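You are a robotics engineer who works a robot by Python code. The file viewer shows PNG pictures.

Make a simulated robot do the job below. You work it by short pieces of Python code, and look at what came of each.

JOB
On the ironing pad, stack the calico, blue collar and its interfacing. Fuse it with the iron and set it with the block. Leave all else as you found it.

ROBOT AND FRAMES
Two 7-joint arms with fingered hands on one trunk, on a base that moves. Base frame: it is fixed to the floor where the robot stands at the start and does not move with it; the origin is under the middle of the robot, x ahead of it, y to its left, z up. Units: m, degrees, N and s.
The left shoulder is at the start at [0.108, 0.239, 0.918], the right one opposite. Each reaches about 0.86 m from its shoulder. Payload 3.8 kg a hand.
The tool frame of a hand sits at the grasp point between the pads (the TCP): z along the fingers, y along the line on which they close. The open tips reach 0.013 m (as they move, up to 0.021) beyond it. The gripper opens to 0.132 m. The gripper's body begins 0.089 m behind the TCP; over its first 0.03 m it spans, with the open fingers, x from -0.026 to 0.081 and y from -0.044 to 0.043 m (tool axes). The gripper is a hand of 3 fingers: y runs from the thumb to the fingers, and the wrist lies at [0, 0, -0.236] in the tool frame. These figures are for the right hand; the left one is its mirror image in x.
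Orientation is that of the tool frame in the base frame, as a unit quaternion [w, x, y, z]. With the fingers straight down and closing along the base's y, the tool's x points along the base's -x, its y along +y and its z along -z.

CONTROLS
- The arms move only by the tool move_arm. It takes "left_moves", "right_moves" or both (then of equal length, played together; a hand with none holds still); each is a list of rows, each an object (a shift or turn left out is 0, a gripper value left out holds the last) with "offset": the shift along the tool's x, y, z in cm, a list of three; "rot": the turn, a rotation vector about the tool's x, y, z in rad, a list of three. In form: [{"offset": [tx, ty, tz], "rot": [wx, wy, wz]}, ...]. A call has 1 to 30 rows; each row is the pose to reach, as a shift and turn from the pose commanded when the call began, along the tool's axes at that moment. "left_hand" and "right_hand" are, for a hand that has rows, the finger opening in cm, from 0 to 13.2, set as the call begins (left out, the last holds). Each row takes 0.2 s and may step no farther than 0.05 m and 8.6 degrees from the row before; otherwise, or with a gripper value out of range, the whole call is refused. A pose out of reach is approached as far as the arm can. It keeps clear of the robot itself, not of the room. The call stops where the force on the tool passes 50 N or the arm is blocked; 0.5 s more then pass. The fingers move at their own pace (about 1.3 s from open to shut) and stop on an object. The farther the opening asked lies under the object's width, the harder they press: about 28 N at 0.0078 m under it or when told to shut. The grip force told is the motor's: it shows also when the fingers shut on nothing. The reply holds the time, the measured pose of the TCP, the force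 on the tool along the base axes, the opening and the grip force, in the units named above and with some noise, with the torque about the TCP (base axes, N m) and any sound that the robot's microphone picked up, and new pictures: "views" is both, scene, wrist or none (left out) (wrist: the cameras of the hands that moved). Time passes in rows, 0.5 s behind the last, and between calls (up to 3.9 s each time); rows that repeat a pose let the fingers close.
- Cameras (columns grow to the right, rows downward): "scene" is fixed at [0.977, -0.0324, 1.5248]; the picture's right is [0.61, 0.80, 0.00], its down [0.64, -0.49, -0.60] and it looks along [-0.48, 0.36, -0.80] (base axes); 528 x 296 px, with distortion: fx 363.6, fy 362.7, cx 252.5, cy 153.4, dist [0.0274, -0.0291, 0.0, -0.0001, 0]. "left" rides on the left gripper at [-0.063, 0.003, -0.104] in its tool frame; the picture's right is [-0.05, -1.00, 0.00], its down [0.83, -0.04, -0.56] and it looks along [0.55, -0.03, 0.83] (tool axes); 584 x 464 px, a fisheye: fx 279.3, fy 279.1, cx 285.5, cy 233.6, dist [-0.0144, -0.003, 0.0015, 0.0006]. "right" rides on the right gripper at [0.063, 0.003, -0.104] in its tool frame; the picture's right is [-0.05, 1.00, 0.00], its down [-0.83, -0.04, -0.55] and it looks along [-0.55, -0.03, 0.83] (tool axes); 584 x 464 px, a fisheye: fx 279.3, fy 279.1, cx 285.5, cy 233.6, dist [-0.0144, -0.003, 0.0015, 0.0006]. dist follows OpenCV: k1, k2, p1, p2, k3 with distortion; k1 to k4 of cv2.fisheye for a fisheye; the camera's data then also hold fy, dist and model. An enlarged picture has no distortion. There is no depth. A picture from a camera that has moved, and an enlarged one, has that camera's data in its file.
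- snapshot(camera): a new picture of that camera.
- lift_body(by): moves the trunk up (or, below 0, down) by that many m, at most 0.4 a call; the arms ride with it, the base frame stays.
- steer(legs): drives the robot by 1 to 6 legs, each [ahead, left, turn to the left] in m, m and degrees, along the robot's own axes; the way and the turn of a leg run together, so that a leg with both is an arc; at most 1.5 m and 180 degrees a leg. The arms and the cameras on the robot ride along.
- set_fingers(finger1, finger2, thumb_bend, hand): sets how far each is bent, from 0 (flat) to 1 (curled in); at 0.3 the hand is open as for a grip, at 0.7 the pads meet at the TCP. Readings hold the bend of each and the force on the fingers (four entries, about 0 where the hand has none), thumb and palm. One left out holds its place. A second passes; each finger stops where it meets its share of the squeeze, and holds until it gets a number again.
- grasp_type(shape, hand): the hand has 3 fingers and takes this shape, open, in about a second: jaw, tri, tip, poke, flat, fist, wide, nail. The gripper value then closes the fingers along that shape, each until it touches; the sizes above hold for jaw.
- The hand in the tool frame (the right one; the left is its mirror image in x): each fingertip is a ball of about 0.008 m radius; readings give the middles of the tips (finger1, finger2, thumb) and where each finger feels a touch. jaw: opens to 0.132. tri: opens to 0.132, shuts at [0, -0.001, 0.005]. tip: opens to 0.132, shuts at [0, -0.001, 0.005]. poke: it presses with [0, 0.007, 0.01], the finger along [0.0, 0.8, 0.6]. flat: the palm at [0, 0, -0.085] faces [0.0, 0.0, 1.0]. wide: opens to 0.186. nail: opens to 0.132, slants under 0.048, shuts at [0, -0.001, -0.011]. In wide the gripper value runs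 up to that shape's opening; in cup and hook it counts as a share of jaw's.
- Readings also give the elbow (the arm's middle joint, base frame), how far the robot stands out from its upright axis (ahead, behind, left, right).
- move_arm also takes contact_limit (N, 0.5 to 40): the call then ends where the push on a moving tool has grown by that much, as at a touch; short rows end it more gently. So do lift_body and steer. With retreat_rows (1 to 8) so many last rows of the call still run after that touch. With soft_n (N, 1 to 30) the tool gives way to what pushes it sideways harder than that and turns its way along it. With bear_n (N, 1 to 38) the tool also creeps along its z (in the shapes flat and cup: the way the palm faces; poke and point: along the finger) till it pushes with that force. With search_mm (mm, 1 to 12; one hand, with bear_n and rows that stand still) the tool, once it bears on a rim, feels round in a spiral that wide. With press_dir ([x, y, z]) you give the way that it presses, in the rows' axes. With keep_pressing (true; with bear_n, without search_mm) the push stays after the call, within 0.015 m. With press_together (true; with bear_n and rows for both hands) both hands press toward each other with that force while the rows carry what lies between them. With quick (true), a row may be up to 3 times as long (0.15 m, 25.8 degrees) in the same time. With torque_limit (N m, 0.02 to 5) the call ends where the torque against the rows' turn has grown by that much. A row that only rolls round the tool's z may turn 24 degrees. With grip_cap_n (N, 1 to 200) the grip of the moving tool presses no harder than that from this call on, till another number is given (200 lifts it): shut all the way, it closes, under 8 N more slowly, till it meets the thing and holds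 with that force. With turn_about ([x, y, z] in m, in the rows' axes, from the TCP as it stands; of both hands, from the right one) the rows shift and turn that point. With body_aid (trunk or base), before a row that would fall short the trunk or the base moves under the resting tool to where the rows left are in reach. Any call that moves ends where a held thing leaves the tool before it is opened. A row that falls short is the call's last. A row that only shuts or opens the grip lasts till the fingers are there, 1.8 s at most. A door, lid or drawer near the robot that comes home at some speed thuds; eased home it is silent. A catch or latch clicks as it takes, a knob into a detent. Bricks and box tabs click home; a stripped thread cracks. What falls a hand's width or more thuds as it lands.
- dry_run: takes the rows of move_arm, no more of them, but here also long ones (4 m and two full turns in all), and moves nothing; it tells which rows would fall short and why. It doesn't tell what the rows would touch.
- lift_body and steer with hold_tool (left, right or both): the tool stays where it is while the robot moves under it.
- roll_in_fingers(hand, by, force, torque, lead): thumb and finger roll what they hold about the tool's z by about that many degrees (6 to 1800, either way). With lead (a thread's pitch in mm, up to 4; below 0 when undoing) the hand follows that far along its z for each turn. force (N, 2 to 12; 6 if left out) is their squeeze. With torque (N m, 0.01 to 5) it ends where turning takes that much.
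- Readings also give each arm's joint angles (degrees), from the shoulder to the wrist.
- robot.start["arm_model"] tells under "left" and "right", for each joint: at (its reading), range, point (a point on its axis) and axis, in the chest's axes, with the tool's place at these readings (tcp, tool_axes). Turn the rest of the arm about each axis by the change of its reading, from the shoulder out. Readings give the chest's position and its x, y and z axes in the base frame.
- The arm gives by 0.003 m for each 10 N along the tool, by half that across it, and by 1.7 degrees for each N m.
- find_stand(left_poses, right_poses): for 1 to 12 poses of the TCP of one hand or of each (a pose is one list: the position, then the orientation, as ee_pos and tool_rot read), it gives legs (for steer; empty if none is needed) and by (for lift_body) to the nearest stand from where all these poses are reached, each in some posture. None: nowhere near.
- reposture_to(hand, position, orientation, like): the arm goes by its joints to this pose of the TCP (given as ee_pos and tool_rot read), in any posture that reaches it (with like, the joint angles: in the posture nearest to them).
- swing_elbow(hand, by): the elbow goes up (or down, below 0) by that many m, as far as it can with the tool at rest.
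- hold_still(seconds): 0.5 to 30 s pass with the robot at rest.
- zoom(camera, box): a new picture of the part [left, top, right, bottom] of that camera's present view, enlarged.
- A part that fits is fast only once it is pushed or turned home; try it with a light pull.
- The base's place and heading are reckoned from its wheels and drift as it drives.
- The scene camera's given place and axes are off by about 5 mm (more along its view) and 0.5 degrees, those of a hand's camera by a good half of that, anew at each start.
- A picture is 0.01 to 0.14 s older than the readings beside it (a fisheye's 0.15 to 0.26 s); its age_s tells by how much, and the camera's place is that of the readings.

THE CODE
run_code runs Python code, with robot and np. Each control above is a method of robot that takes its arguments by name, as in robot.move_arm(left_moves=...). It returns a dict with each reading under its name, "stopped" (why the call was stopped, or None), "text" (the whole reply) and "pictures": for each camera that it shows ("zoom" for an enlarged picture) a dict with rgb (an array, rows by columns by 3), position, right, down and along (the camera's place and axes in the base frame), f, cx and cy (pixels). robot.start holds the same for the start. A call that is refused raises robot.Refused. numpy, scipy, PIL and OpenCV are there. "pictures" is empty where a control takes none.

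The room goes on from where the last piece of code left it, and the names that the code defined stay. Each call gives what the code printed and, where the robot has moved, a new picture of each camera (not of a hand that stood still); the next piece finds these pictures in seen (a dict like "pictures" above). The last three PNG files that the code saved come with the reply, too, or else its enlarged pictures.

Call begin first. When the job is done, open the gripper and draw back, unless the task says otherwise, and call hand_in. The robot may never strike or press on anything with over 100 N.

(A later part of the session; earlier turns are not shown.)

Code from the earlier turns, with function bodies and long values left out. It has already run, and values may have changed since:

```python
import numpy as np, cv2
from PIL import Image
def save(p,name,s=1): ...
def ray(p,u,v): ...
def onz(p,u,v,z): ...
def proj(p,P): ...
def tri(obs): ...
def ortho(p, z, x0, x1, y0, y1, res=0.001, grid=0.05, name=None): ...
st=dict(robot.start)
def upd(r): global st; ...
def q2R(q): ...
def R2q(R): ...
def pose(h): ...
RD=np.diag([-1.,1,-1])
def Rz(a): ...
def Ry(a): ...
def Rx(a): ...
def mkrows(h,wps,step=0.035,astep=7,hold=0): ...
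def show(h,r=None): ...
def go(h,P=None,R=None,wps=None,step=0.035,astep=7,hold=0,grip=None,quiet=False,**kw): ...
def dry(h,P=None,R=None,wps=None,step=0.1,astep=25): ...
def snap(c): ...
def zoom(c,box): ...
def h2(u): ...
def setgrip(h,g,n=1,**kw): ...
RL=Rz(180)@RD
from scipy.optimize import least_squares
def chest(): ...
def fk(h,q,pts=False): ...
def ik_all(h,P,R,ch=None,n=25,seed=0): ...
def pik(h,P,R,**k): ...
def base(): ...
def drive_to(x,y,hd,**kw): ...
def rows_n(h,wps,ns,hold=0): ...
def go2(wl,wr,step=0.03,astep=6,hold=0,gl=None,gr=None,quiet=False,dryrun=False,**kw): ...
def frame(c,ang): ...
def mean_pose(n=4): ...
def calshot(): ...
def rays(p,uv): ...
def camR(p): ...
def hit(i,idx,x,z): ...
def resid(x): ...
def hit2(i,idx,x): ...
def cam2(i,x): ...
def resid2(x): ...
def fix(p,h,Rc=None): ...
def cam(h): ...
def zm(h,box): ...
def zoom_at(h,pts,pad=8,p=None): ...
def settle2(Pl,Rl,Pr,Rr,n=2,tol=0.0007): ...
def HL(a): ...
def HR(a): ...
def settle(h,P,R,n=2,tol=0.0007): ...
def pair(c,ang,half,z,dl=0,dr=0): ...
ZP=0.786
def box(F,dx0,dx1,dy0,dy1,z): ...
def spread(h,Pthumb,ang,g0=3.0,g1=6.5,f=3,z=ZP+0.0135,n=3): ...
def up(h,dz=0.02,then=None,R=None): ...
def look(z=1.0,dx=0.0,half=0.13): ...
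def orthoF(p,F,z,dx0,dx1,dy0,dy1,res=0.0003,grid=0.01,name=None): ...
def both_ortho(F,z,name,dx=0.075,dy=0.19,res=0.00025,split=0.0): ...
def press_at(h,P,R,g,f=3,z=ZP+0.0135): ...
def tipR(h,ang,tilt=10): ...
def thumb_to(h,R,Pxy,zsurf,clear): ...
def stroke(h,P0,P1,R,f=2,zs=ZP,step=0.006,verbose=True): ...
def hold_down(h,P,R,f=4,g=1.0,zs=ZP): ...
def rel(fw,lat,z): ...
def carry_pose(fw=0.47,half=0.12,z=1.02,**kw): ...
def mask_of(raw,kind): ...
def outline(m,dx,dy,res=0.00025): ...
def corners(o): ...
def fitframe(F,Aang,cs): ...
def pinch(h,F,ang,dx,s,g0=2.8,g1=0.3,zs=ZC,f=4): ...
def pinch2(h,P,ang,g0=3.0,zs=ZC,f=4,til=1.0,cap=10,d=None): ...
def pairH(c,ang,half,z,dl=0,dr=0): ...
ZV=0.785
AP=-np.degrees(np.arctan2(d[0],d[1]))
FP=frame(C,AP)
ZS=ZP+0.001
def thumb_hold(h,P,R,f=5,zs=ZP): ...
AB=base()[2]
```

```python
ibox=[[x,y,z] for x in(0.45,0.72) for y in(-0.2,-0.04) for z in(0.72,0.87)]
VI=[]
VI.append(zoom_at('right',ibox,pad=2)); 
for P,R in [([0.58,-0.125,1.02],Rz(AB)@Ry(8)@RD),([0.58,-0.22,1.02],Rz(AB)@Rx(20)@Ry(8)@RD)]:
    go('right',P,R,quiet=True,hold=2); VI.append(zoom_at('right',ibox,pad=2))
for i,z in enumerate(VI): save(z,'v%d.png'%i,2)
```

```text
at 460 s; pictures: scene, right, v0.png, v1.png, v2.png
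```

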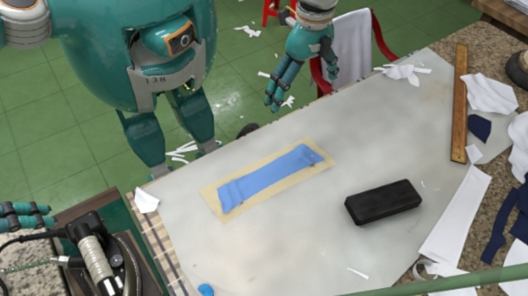

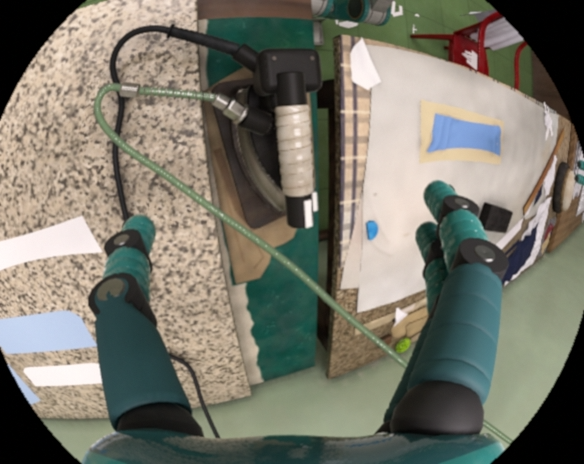

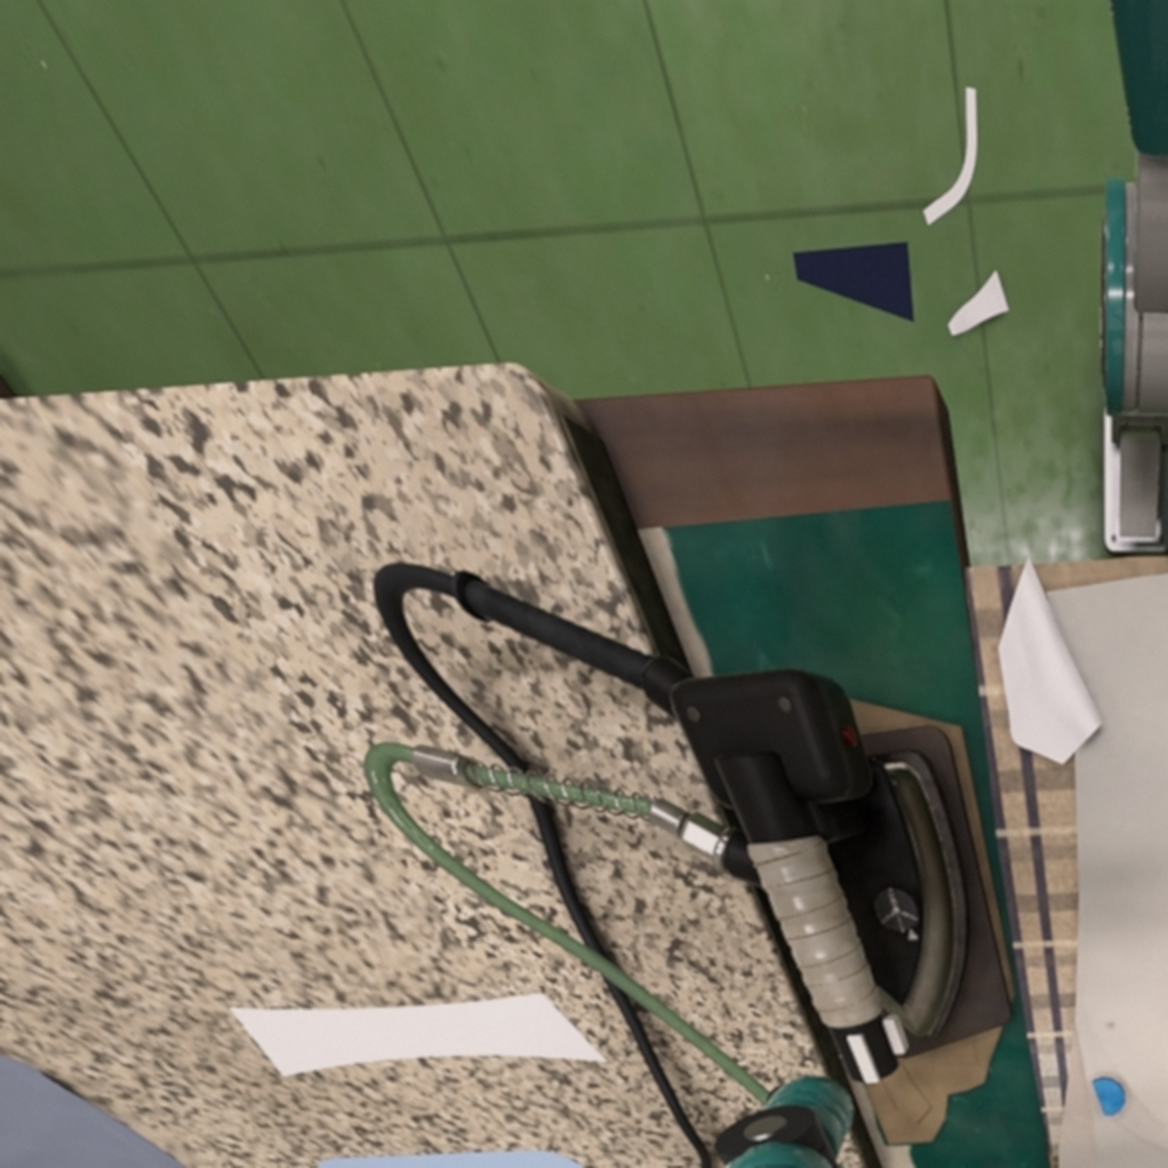

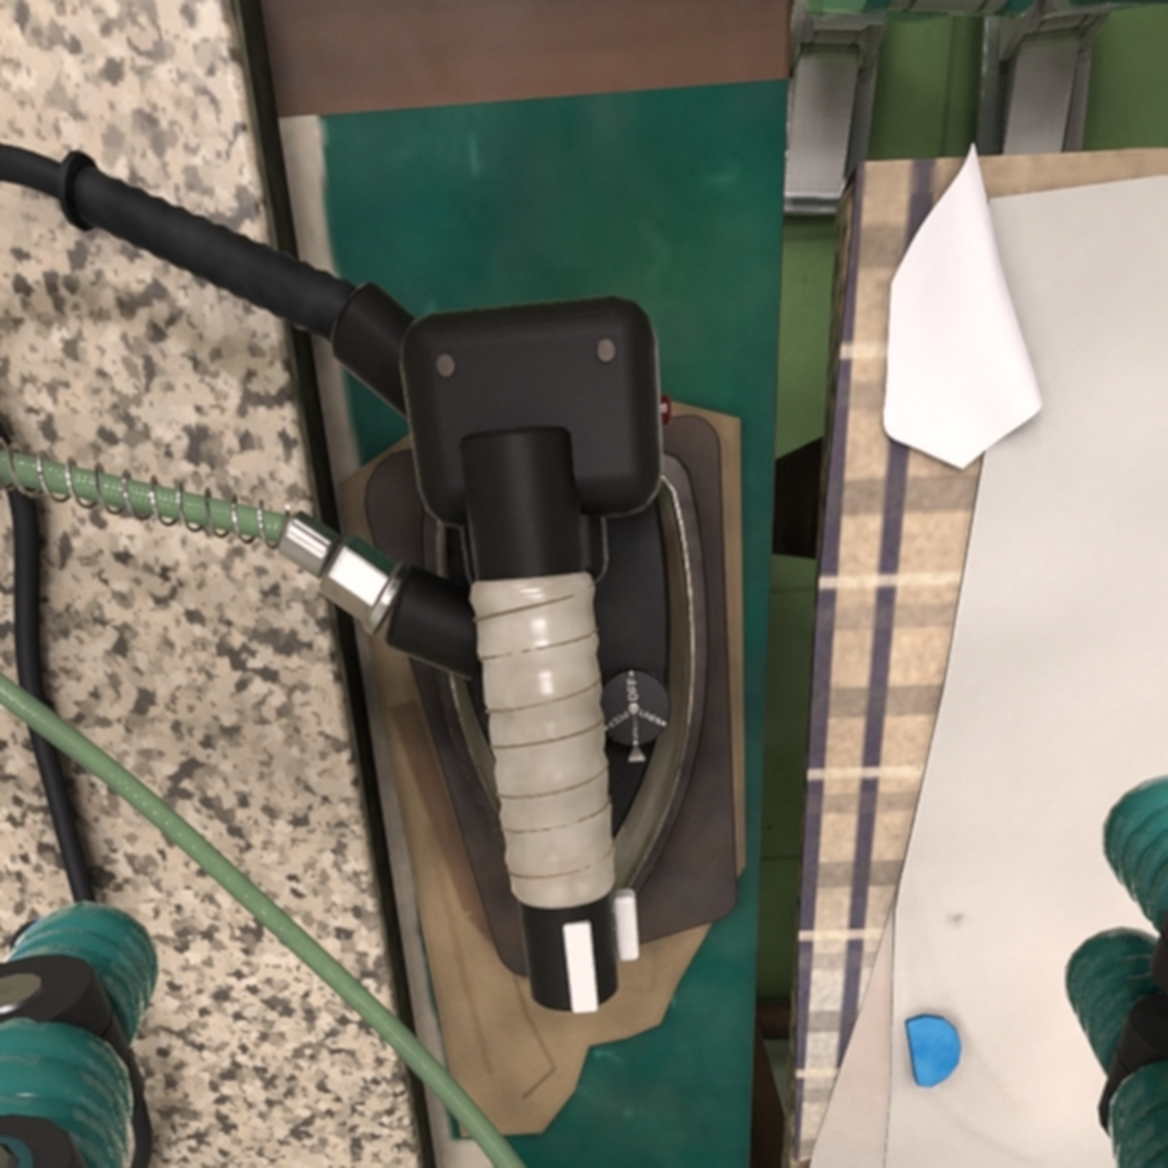

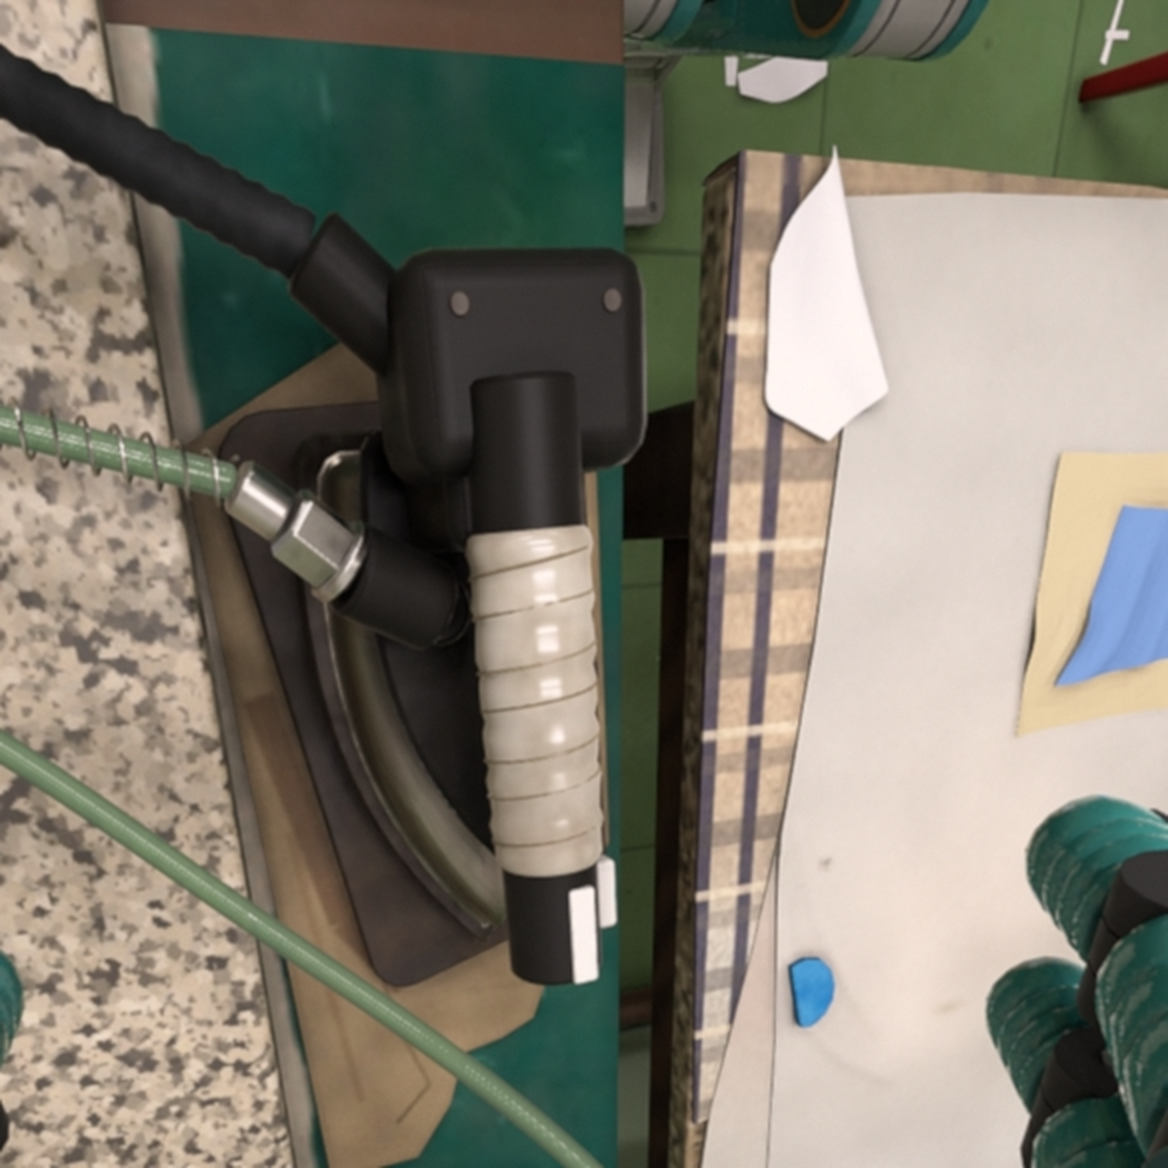

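```python
feats={'screwR':[(693,715),(445,365),(460,304)],'screwL':[(784,704),(605,350),(613,299)],
'tab rear':[(853,1035),(576,923),(581,889)],'tab front':[(873,1080),(586,1010),(587,980)],
'dial':[(897,911),(633,708),None],'arrow':[(913,937),(637,756),None],
'key rear':[(890,1014),(625,891),(608,858)],
'scrap tip':[(1029,559),(974,144),(835,146)],'scrap far':[(1062,764),(962,468),(827,440)],'spot':[(1110,1024),(956,917),(825,862)],
'rest FL':[(1007,1020),(728,912),None],'rest NR':[None,(372,462),(228,432)],'rest FR':[None,(510,968),(388,980)],'rest NL':[(941,732),(712,422),None],
'cordring':[(467,594),(76,190),None],'hose nut':[(703,836),(358,578),(318,548)],'chalk':[(1108,1096),(932,1048),(811,990)]}
IP={}
for k,l in feats.items():
    X,e=tri([(VI[i],h2(p[0]),h2(p[1])) for i,p in enumerate(l) if p]); IP[k]=X; print(k,np.round(X,4),e)
# handle axis from its silhouettes in view 1 and 2
def plane(p,a,b):
    o,d1=ray(p,h2(a[0]),h2(a[1])); _,d2=ray(p,h2(b[0]),h2(b[1])); n=np.cross(d1,d2); n/=np.linalg.norm(n); return o,n
sil=[(1,(474,600),(512,890)),(1,(596,595),(614,885)),(2,(468,555),(496,858)),(2,(594,550),(602,850)),(0,(752,860),(822,1015)),(0,(829,850),(880,1003))]
PL=[plane(VI[i],a,b) for i,a,b in sil]
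def fh(x):
    out=[]
    for o,n in PL:
        for X in([0.53,x[0],x[1]],[0.62,x[2],x[3]]): out.append(abs((np.array(X)-o)@n)-x[4])
    return np.array(out)*1000
sh=least_squares(fh,[-0.105,0.84,-0.115,0.84,0.017],x_scale=0.001); print(np.round(sh.x,4),np.round(sh.fun,1))
print('wrap ends',onz(VI[1],h2(533),h2(577),sh.x[1]+sh.x[4]),onz(VI[1],h2(565),h2(905),sh.x[3]+sh.x[4]))
```

```text
screwR [ 0.4847 -0.1547  0.8479] [0.002, 0.0019, 0.0006]
screwL [ 0.4879 -0.1126  0.8479] [0.0019, 0.0018, 0.0007]
tab rear [ 0.6415 -0.1471  0.8583] [0.0009, 0.0012, 0.0006]
tab front [ 0.6737 -0.1491  0.8577] [0.0005, 0.0009, 0.0005]
dial [ 0.5872 -0.1183  0.8009] [0.0015, 0.0015]
arrow [ 0.6068 -0.1195  0.7886] [0.0013, 0.0013]
key rear [ 0.6396 -0.1297  0.8409] [0.0003, 0.0007, 0.0008]
scrap tip [0.4463 0.0023 0.7859] [0.0025, 0.0024, 0.0009]
scrap far [ 5.294e-01 -1.000e-04  7.850e-01] [0.002, 0.0021, 0.0011]
spot [ 6.934e-01 -5.000e-04  7.836e-01] [0.0012, 0.0021, 0.0012]
rest FL [ 0.6953 -0.0887  0.7393] [0.0004, 0.0004]
rest NR [ 0.4915 -0.2059  0.73  ] [0.0017, 0.0017]
rest FR [ 0.7117 -0.1973  0.731 ] [0.0, 0.0]
rest NL [ 0.5    -0.0749  0.74  ] [0.0019, 0.0019]
cordring [ 0.4236 -0.249   0.8153] [0.0012, 0.0012]
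hose nut [ 0.5309 -0.199   0.8197] [0.0003, 0.0017, 0.0017]
chalk [ 0.7522 -0.0123  0.7889] [0.0013, 0.0023, 0.0012]
[-0.1415  0.8427 -0.1494  0.8419  0.0177] [-0.7 -1.1  1.4  0.5  1.   0.1 -0.3 -0.5  1.2 -0.4  0.2 -1.5]
wrap ends [ 0.53670363 -0.139518    0.86046646] [ 0.63373652 -0.14820223  0.85964794]
at 460 s; pictures: none, as the robot has not moved
```

```python
go('left',[0.60,0.58,1.02],Rz(AB)@RL,quiet=True)
AI=-5.1; RI=Rz(AI)@RD
GI=np.array([0.581,-0.1445,0.8405])
dry('right',wps=[(GI+[0,0,0.1],RI),(GI,RI),(GI+[0,0,0.11],RI),([0.64,0.12,0.95],RI),([0.66,0.40,0.95],RI),([0.66,0.40,0.888],RI)])
go('right',GI+[0,0,0.12],RI,quiet=True,grip=7)
go('right',GI+[0,0,0.045],RI,quiet=True,hold=2); settle('right',GI+[0,0,0.045],RI); show('right')
p=cam('right'); save(p,'r.png',2)
print(onz(p,292,150,0.86))
```

```text
every row is in reach
right fingertips at the last pose, as now bent (base frame): [[0.655, 0.474, 0.887], [0.679, 0.472, 0.887], [0.654, 0.327, 0.887]]
t=466.3 right pos [ 0.58   -0.1456  0.8849] q [0.    0.043 0.999 0.001] F [0.2, 0.0, -0.1] M [0.02, 0.03, 0.0] gap 0.0695 grip 0.1 stop None
[ 0.55535413 -0.13867587  0.86      ]
at 466 s; pictures: scene, right, left, r.png
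```

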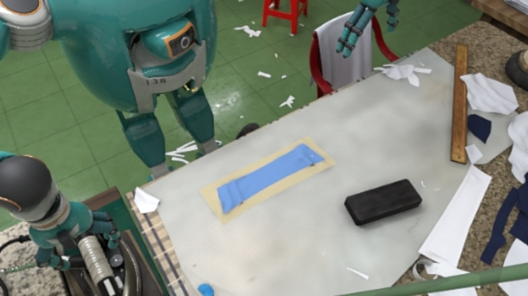

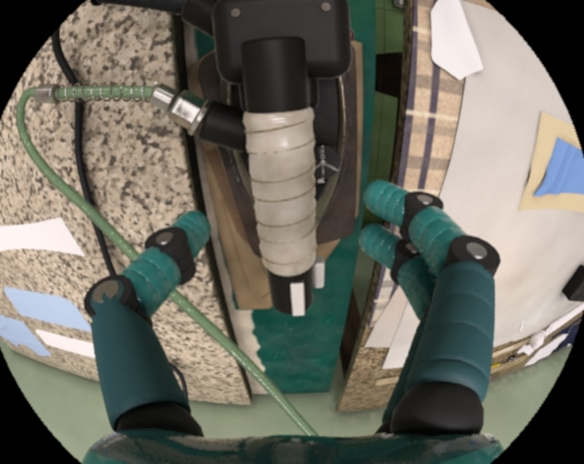

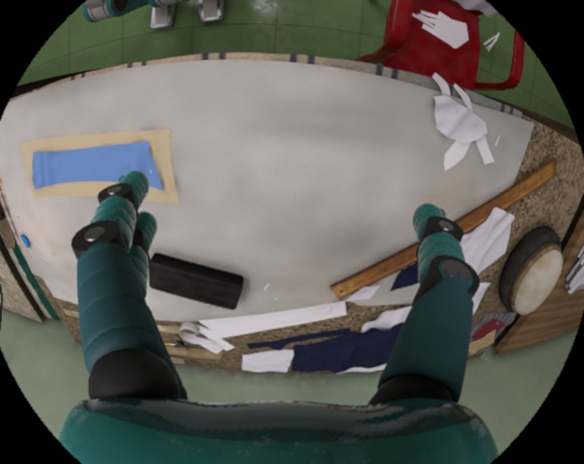

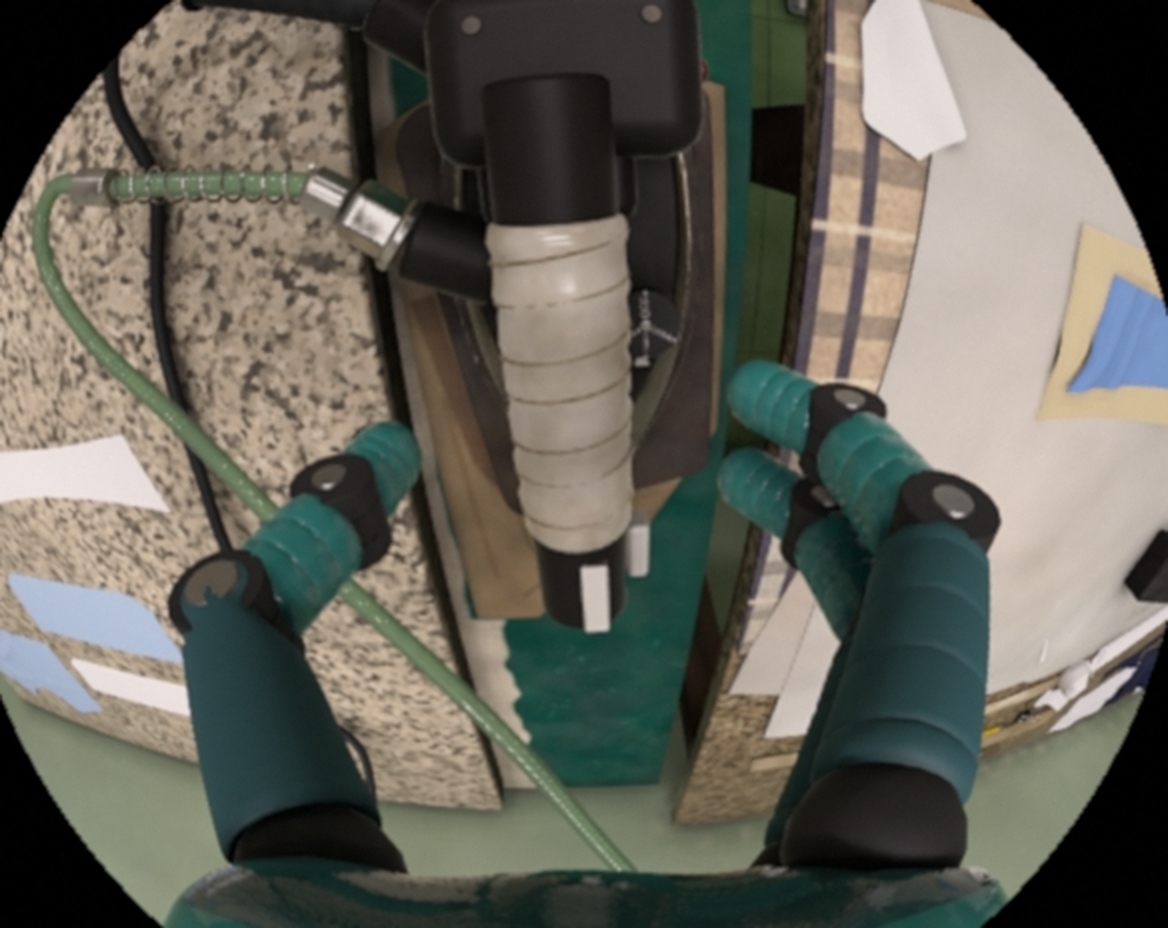

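```python
a=onz(p,h2((488+628)/2),h2(245),0.8425); b=onz(p,h2((522+632)/2),h2(515),0.8425); print(a,b,np.degrees(np.arctan2(b[1]-a[1],b[0]-a[0])))
GI[1]=a[1]+(b[1]-a[1])*(GI[0]-a[0])/(b[0]-a[0]); print(GI)
r=go('right',GI,RI,step=0.008,contact_limit=8); settle('right',GI,RI)
r=setgrip('right',0,n=6,grip_cap_n=200); show('right',r); print(st['right_fingertips'],st['right_finger forces'])
r=upd(robot.hold_still(seconds=1)); show('right',r); print(st['right_fingertips'],st['right_finger forces'])
IRON_HOME=pose('right')
save(snap('right'),'r.png',2)
```

```text
[ 0.54419382 -0.14372162  0.8425    ] [ 0.63283612 -0.15089408  0.8425    ] -4.625991429151419
[ 0.581      -0.14669978  0.8405    ]
t=468.6 right pos [ 0.5798 -0.1481  0.8419] q [ 0.002  0.046  0.999 -0.001] F [0.8, 0.3, -0.1] M [0.01, -0.01, 0.02] gap 0.0695 grip 0.1 stop None
t=473.4 right pos [ 0.5808 -0.1476  0.8398] q [-0.003  0.04   0.999  0.002] F [-0.7, 1.2, -1.7] M [0.03, -0.03, 0.02] gap 0.0232 grip 27.7 stop None
[[0.0125, 0.0205, 0.0043], [-0.0125, 0.019, 0.004], [0.0002, -0.0183, 0.0024]] [12.9, 12.5, 0.0, 0.0, 25.9, 0.1]
t=474.4 right pos [ 0.581  -0.1476  0.8399] q [-0.003  0.041  0.999  0.002] F [0.0, 0.8, -3.6] M [0.02, -0.02, 0.02] gap 0.0233 grip 28.5 stop None
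[[0.0125, 0.0205, 0.0043], [-0.0125, 0.019, 0.004], [0.0002, -0.0183, 0.0024]] [12.8, 12.7, 0.0, 0.1, 25.8, 0.0]
at 474 s; pictures: scene, right, r.png
```

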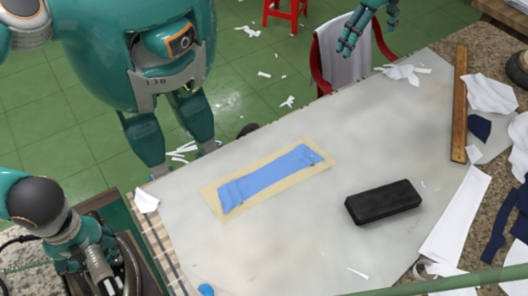

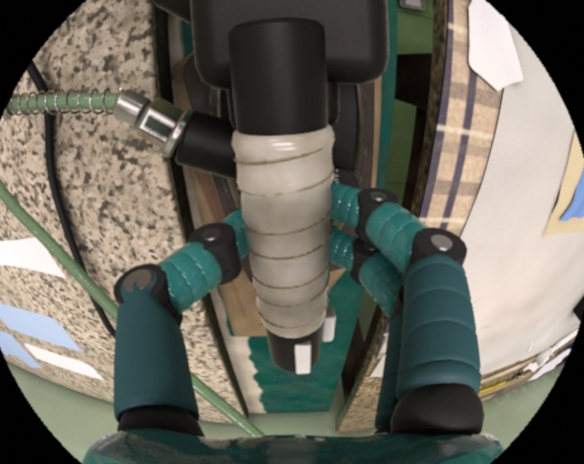

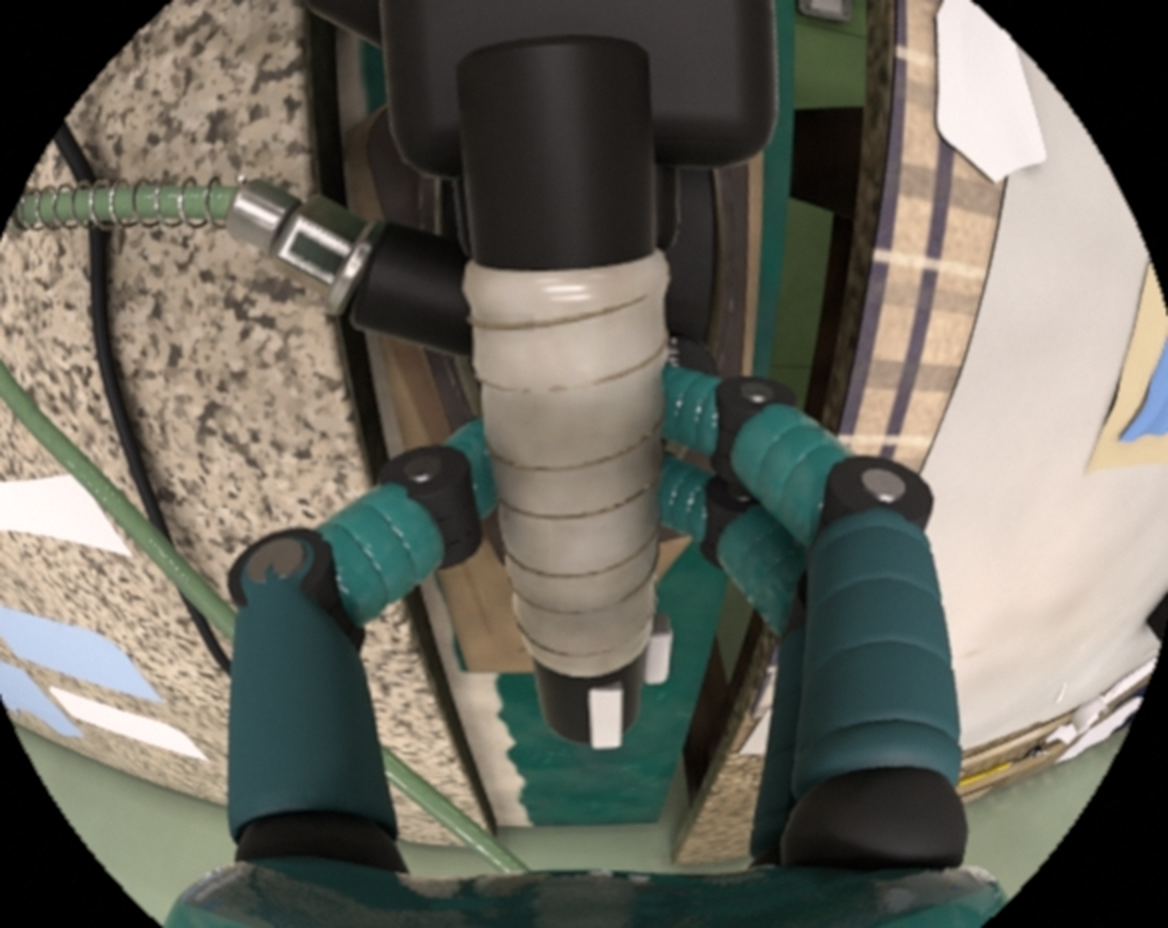

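```python
Z0=snap('right')
r=go('right',IRON_HOME[0]+[0,0,0.025],RI,step=0.004,hold=3); print(st['right_fingertips'],st['right_finger forces'])
r=upd(robot.hold_still(seconds=1)); show('right',r)
Z1=snap('right')
Image.fromarray(np.hstack([Z0['rgb'][:400,140:440],Z1['rgb'][:400,140:440]])).resize((1200,800)).save('cmp.png')
```

```text
t=477.1 right pos [ 0.5807 -0.1472  0.8645] q [0.    0.044 0.999 0.   ] F [0.1, 1.0, -21.0] M [0.0, -0.12, 0.07] gap 0.0216 grip 28.1 stop None
[[0.0128, 0.02, 0.0053], [-0.0125, 0.019, 0.004], [-0.0001, -0.0193, 0.0042]] [12.6, 12.7, 0.0, 0.1, 25.5, 0.0]
t=478.1 right pos [ 0.5807 -0.1474  0.8645] q [-0.001  0.045  0.999  0.001] F [1.1, 1.0, -21.2] M [0.04, -0.08, 0.03] gap 0.0216 grip 27.8 stop None
at 478 s; pictures: scene, right, cmp.png
```

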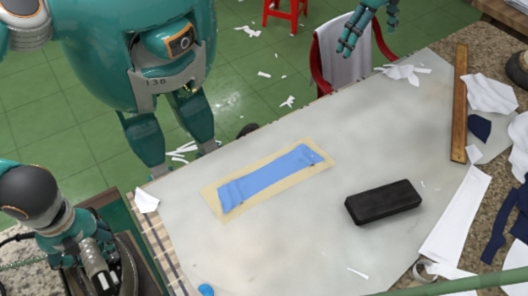

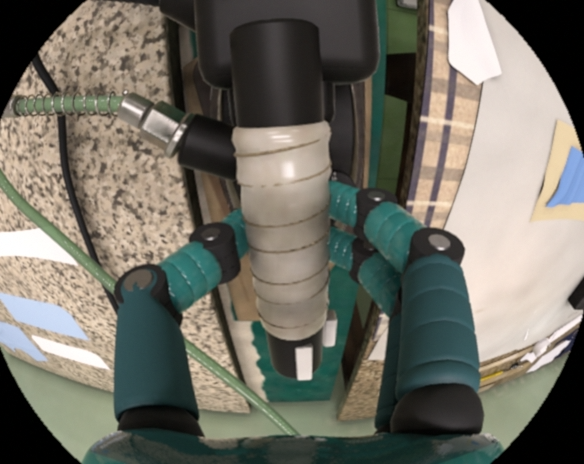

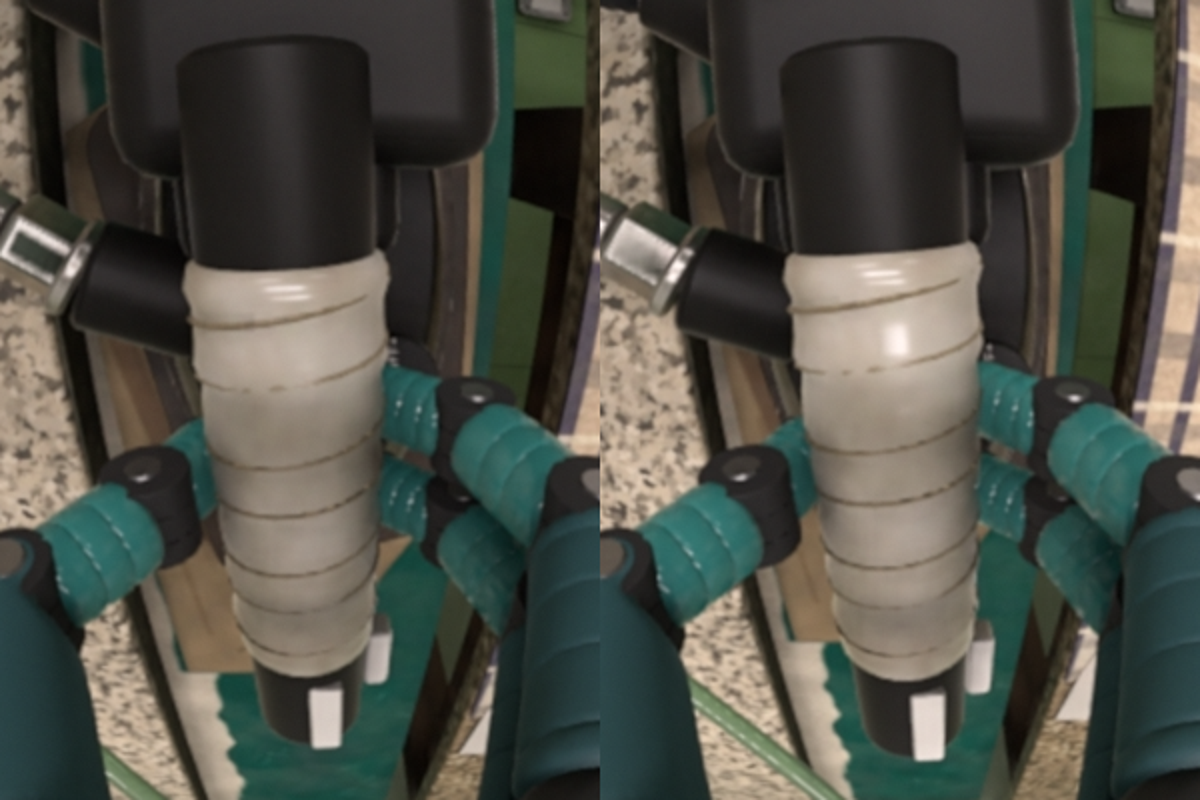

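```python
r=go('right',IRON_HOME[0]+[0,0,0.0],RI,step=0.003,hold=2)
r=upd(robot.hold_still(seconds=0.5)); show('right',r)
Z2=snap('right')
```

```text
t=480.4 right pos [ 0.5833 -0.1491  0.8428] q [-0.001  0.045  0.999  0.001] F [3.3, -2.4, -13.7] M [0.05, 0.0, 0.01] gap 0.0216 grip 28.0 stop None
t=480.9 right pos [ 0.5832 -0.149   0.8427] q [-0.001  0.045  0.999  0.001] F [3.5, -2.2, -14.8] M [0.08, 0.0, 0.04] gap 0.0216 grip 27.7 stop None
at 481 s; pictures: scene, right
```

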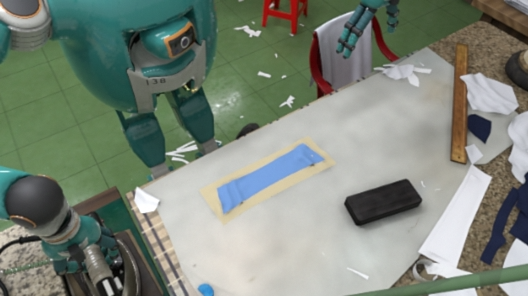

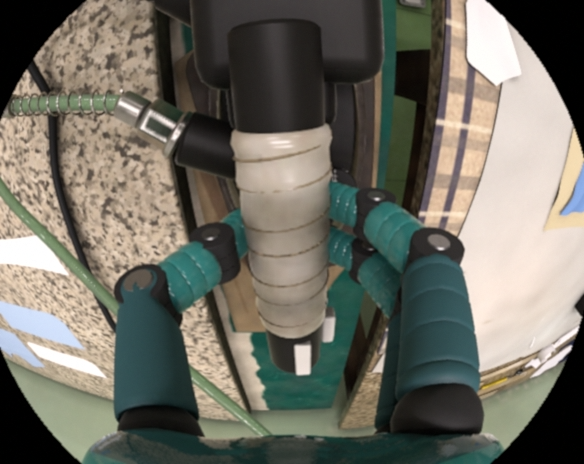

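```python
def nudge(h,d,hold=1,n=1,**kw):
    R=pose(h)[1]; d=np.array(d,float)
    rows=[{'offset':[float(v) for v in R.T@d*100*(i+1)/n]} for i in range(n)]; rows+=[rows[-1]]*hold
    return upd(robot.move_arm(**{h+'_moves':rows},**kw))
r=nudge('right',[0.002,-0.0015,-0.004],hold=2,n=2); show('right',r)
r=setgrip('right',5.5,n=3); show('right',r)
p=cam('right')
GI2=np.array([0.5725,-0.1478,0.8415])
save(p,'r.png',2)
```

```text
t=481.8 right pos [ 0.5837 -0.1501  0.8398] q [0.    0.046 0.999 0.002] F [2.7, -0.6, -13.1] M [0.09, 0.06, 0.01] gap 0.0216 grip 28.1 stop None
t=485.1 right pos [ 0.5845 -0.1491  0.8419] q [ 0.001  0.045  0.999 -0.001] F [-1.3, 0.5, -0.4] M [0.02, 0.02, 0.03] gap 0.0543 grip 0.0 stop None
at 485 s; pictures: scene, right, r.png
```

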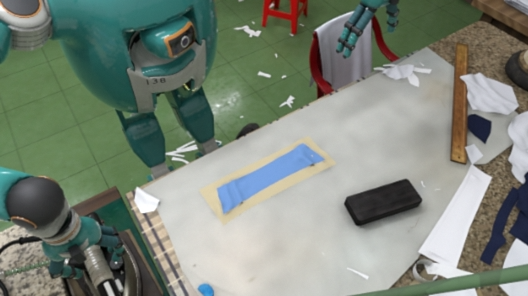

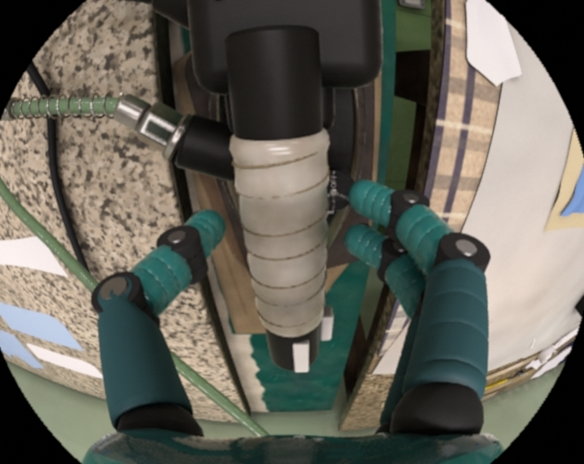

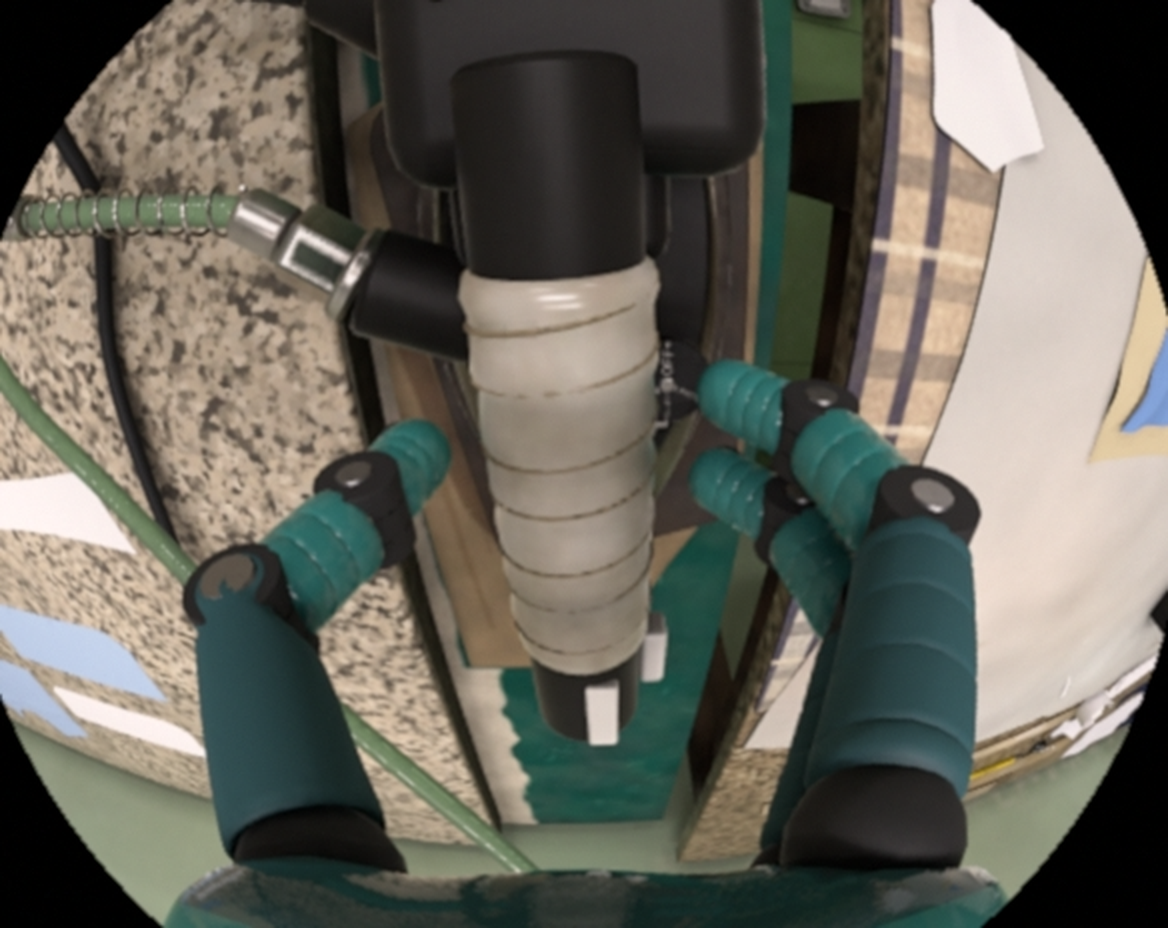

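```python
a=onz(p,h2((461+659)/2),h2(295),0.8425); b=onz(p,h2((512+646)/2),h2(625),0.8425); print(a,b,np.degrees(np.arctan2(b[1]-a[1],b[0]-a[0])))
GI2=np.array([0.5735,0,0.8415]); GI2[1]=a[1]+(b[1]-a[1])*(GI2[0]-a[0])/(b[0]-a[0]); print(GI2)
go('right',GI2,RI,step=0.005,hold=1,quiet=True); settle('right',GI2,RI)
r=setgrip('right',0,n=4); show('right',r); print(st['right_fingertips'],st['right_finger forces'])
IRON_HOME2=pose('right'); Z0=snap('right')
r=go('right',IRON_HOME2[0]+[0,0,0.025],RI,step=0.004,hold=3); print(st['right_fingertips'],st['right_finger forces'])
r=upd(robot.hold_still(seconds=1)); show('right',r)
Z1=snap('right')
Image.fromarray(np.hstack([Z0['rgb'][:400,140:440],Z1['rgb'][:400,140:440]])).resize((1200,800)).save('cmp.png')
```

```text
[ 0.54997147 -0.14575657  0.8425    ] [ 0.64186466 -0.15488917  0.8425    ] -5.675574068149484
[ 0.5735    -0.1480949  0.8415   ]
t=489.9 right pos [ 0.5732 -0.1481  0.8402] q [ 0.001  0.045  0.999 -0.001] F [-0.2, 0.0, 0.0] M [0.04, 0.02, 0.0] gap 0.0218 grip 27.7 stop None
[[0.0128, 0.0195, 0.005], [-0.0123, 0.0205, 0.0054], [0.0004, -0.0183, 0.0027]] [13.5, 13.4, 0.0, 0.0, 26.8, 0.0]
t=492.8 right pos [ 0.5723 -0.1489  0.8649] q [-0.001  0.044  0.999  0.001] F [1.2, 0.9, -21.8] M [0.02, 0.02, 0.06] gap 0.0215 grip 27.8 stop None
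[[0.0128, 0.0195, 0.005], [-0.0118, 0.0204, 0.0061], [-0.0001, -0.0189, 0.0042]] [13.1, 14.4, 0.1, 0.0, 27.0, 0.0]
t=493.8 right pos [ 0.5723 -0.1491  0.865 ] q [-0.001  0.044  0.999  0.001] F [-0.2, 0.1, -21.0] M [0.04, -0.03, 0.05] gap 0.0215 grip 28.7 stop None
at 494 s; pictures: scene, right, cmp.png
```

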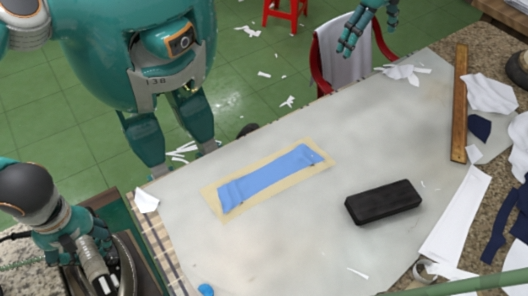

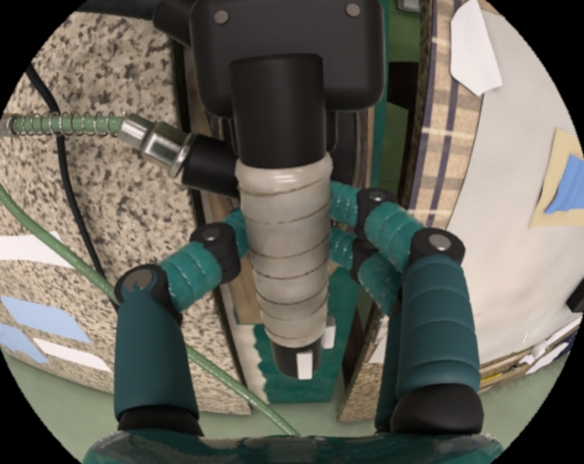

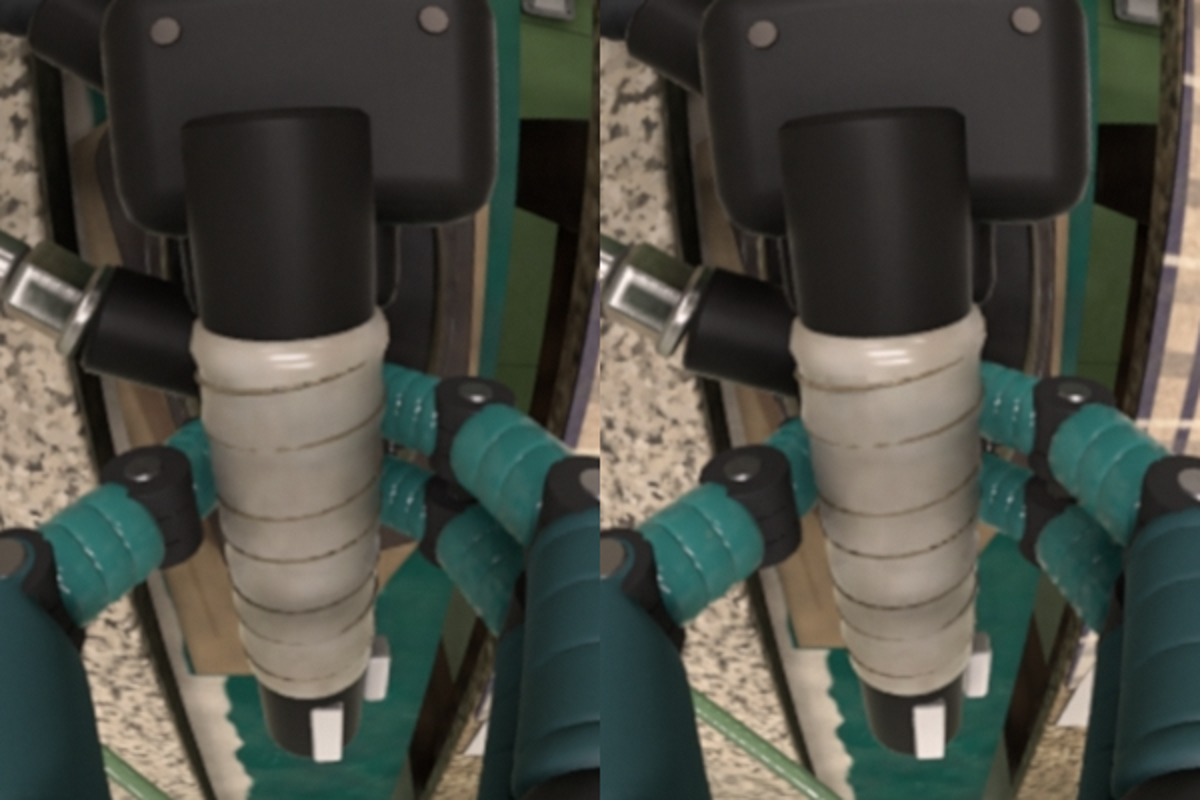

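```python
r=go('right',[0.573,-0.148,0.97],RI,step=0.015,hold=1)
r=go('right',[0.60,0.0,0.97],RI,step=0.015,hold=2)
save(zoom('scene',[0,130,260,296]),'z1.png',2.4)
r=go('right',[0.62,0.13,0.96],RI,step=0.015,hold=2)
save(zoom('scene',[0,100,300,296]),'z2.png',2.4)
```

```text
t=495.8 right pos [ 0.5746 -0.1482  0.9707] q [-0.001  0.044  0.999  0.002] F [-0.6, -0.1, -21.7] M [0.02, -0.03, 0.06] gap 0.0214 grip 28.4 stop None
t=498.9 right pos [6.000e-01 1.000e-04 9.666e-01] q [ 0.     0.044  0.999 -0.001] F [-0.1, 0.2, -21.0] M [0.04, -0.02, 0.02] gap 0.0212 grip 27.8 stop None
t=501.3 right pos [0.6201 0.1303 0.9619] q [ 0.     0.044  0.999 -0.001] F [0.1, 0.3, -20.9] M [0.04, -0.01, 0.07] gap 0.0208 grip 28.3 stop None
at 501 s; pictures: scene, right, z1.png, z2.png
```

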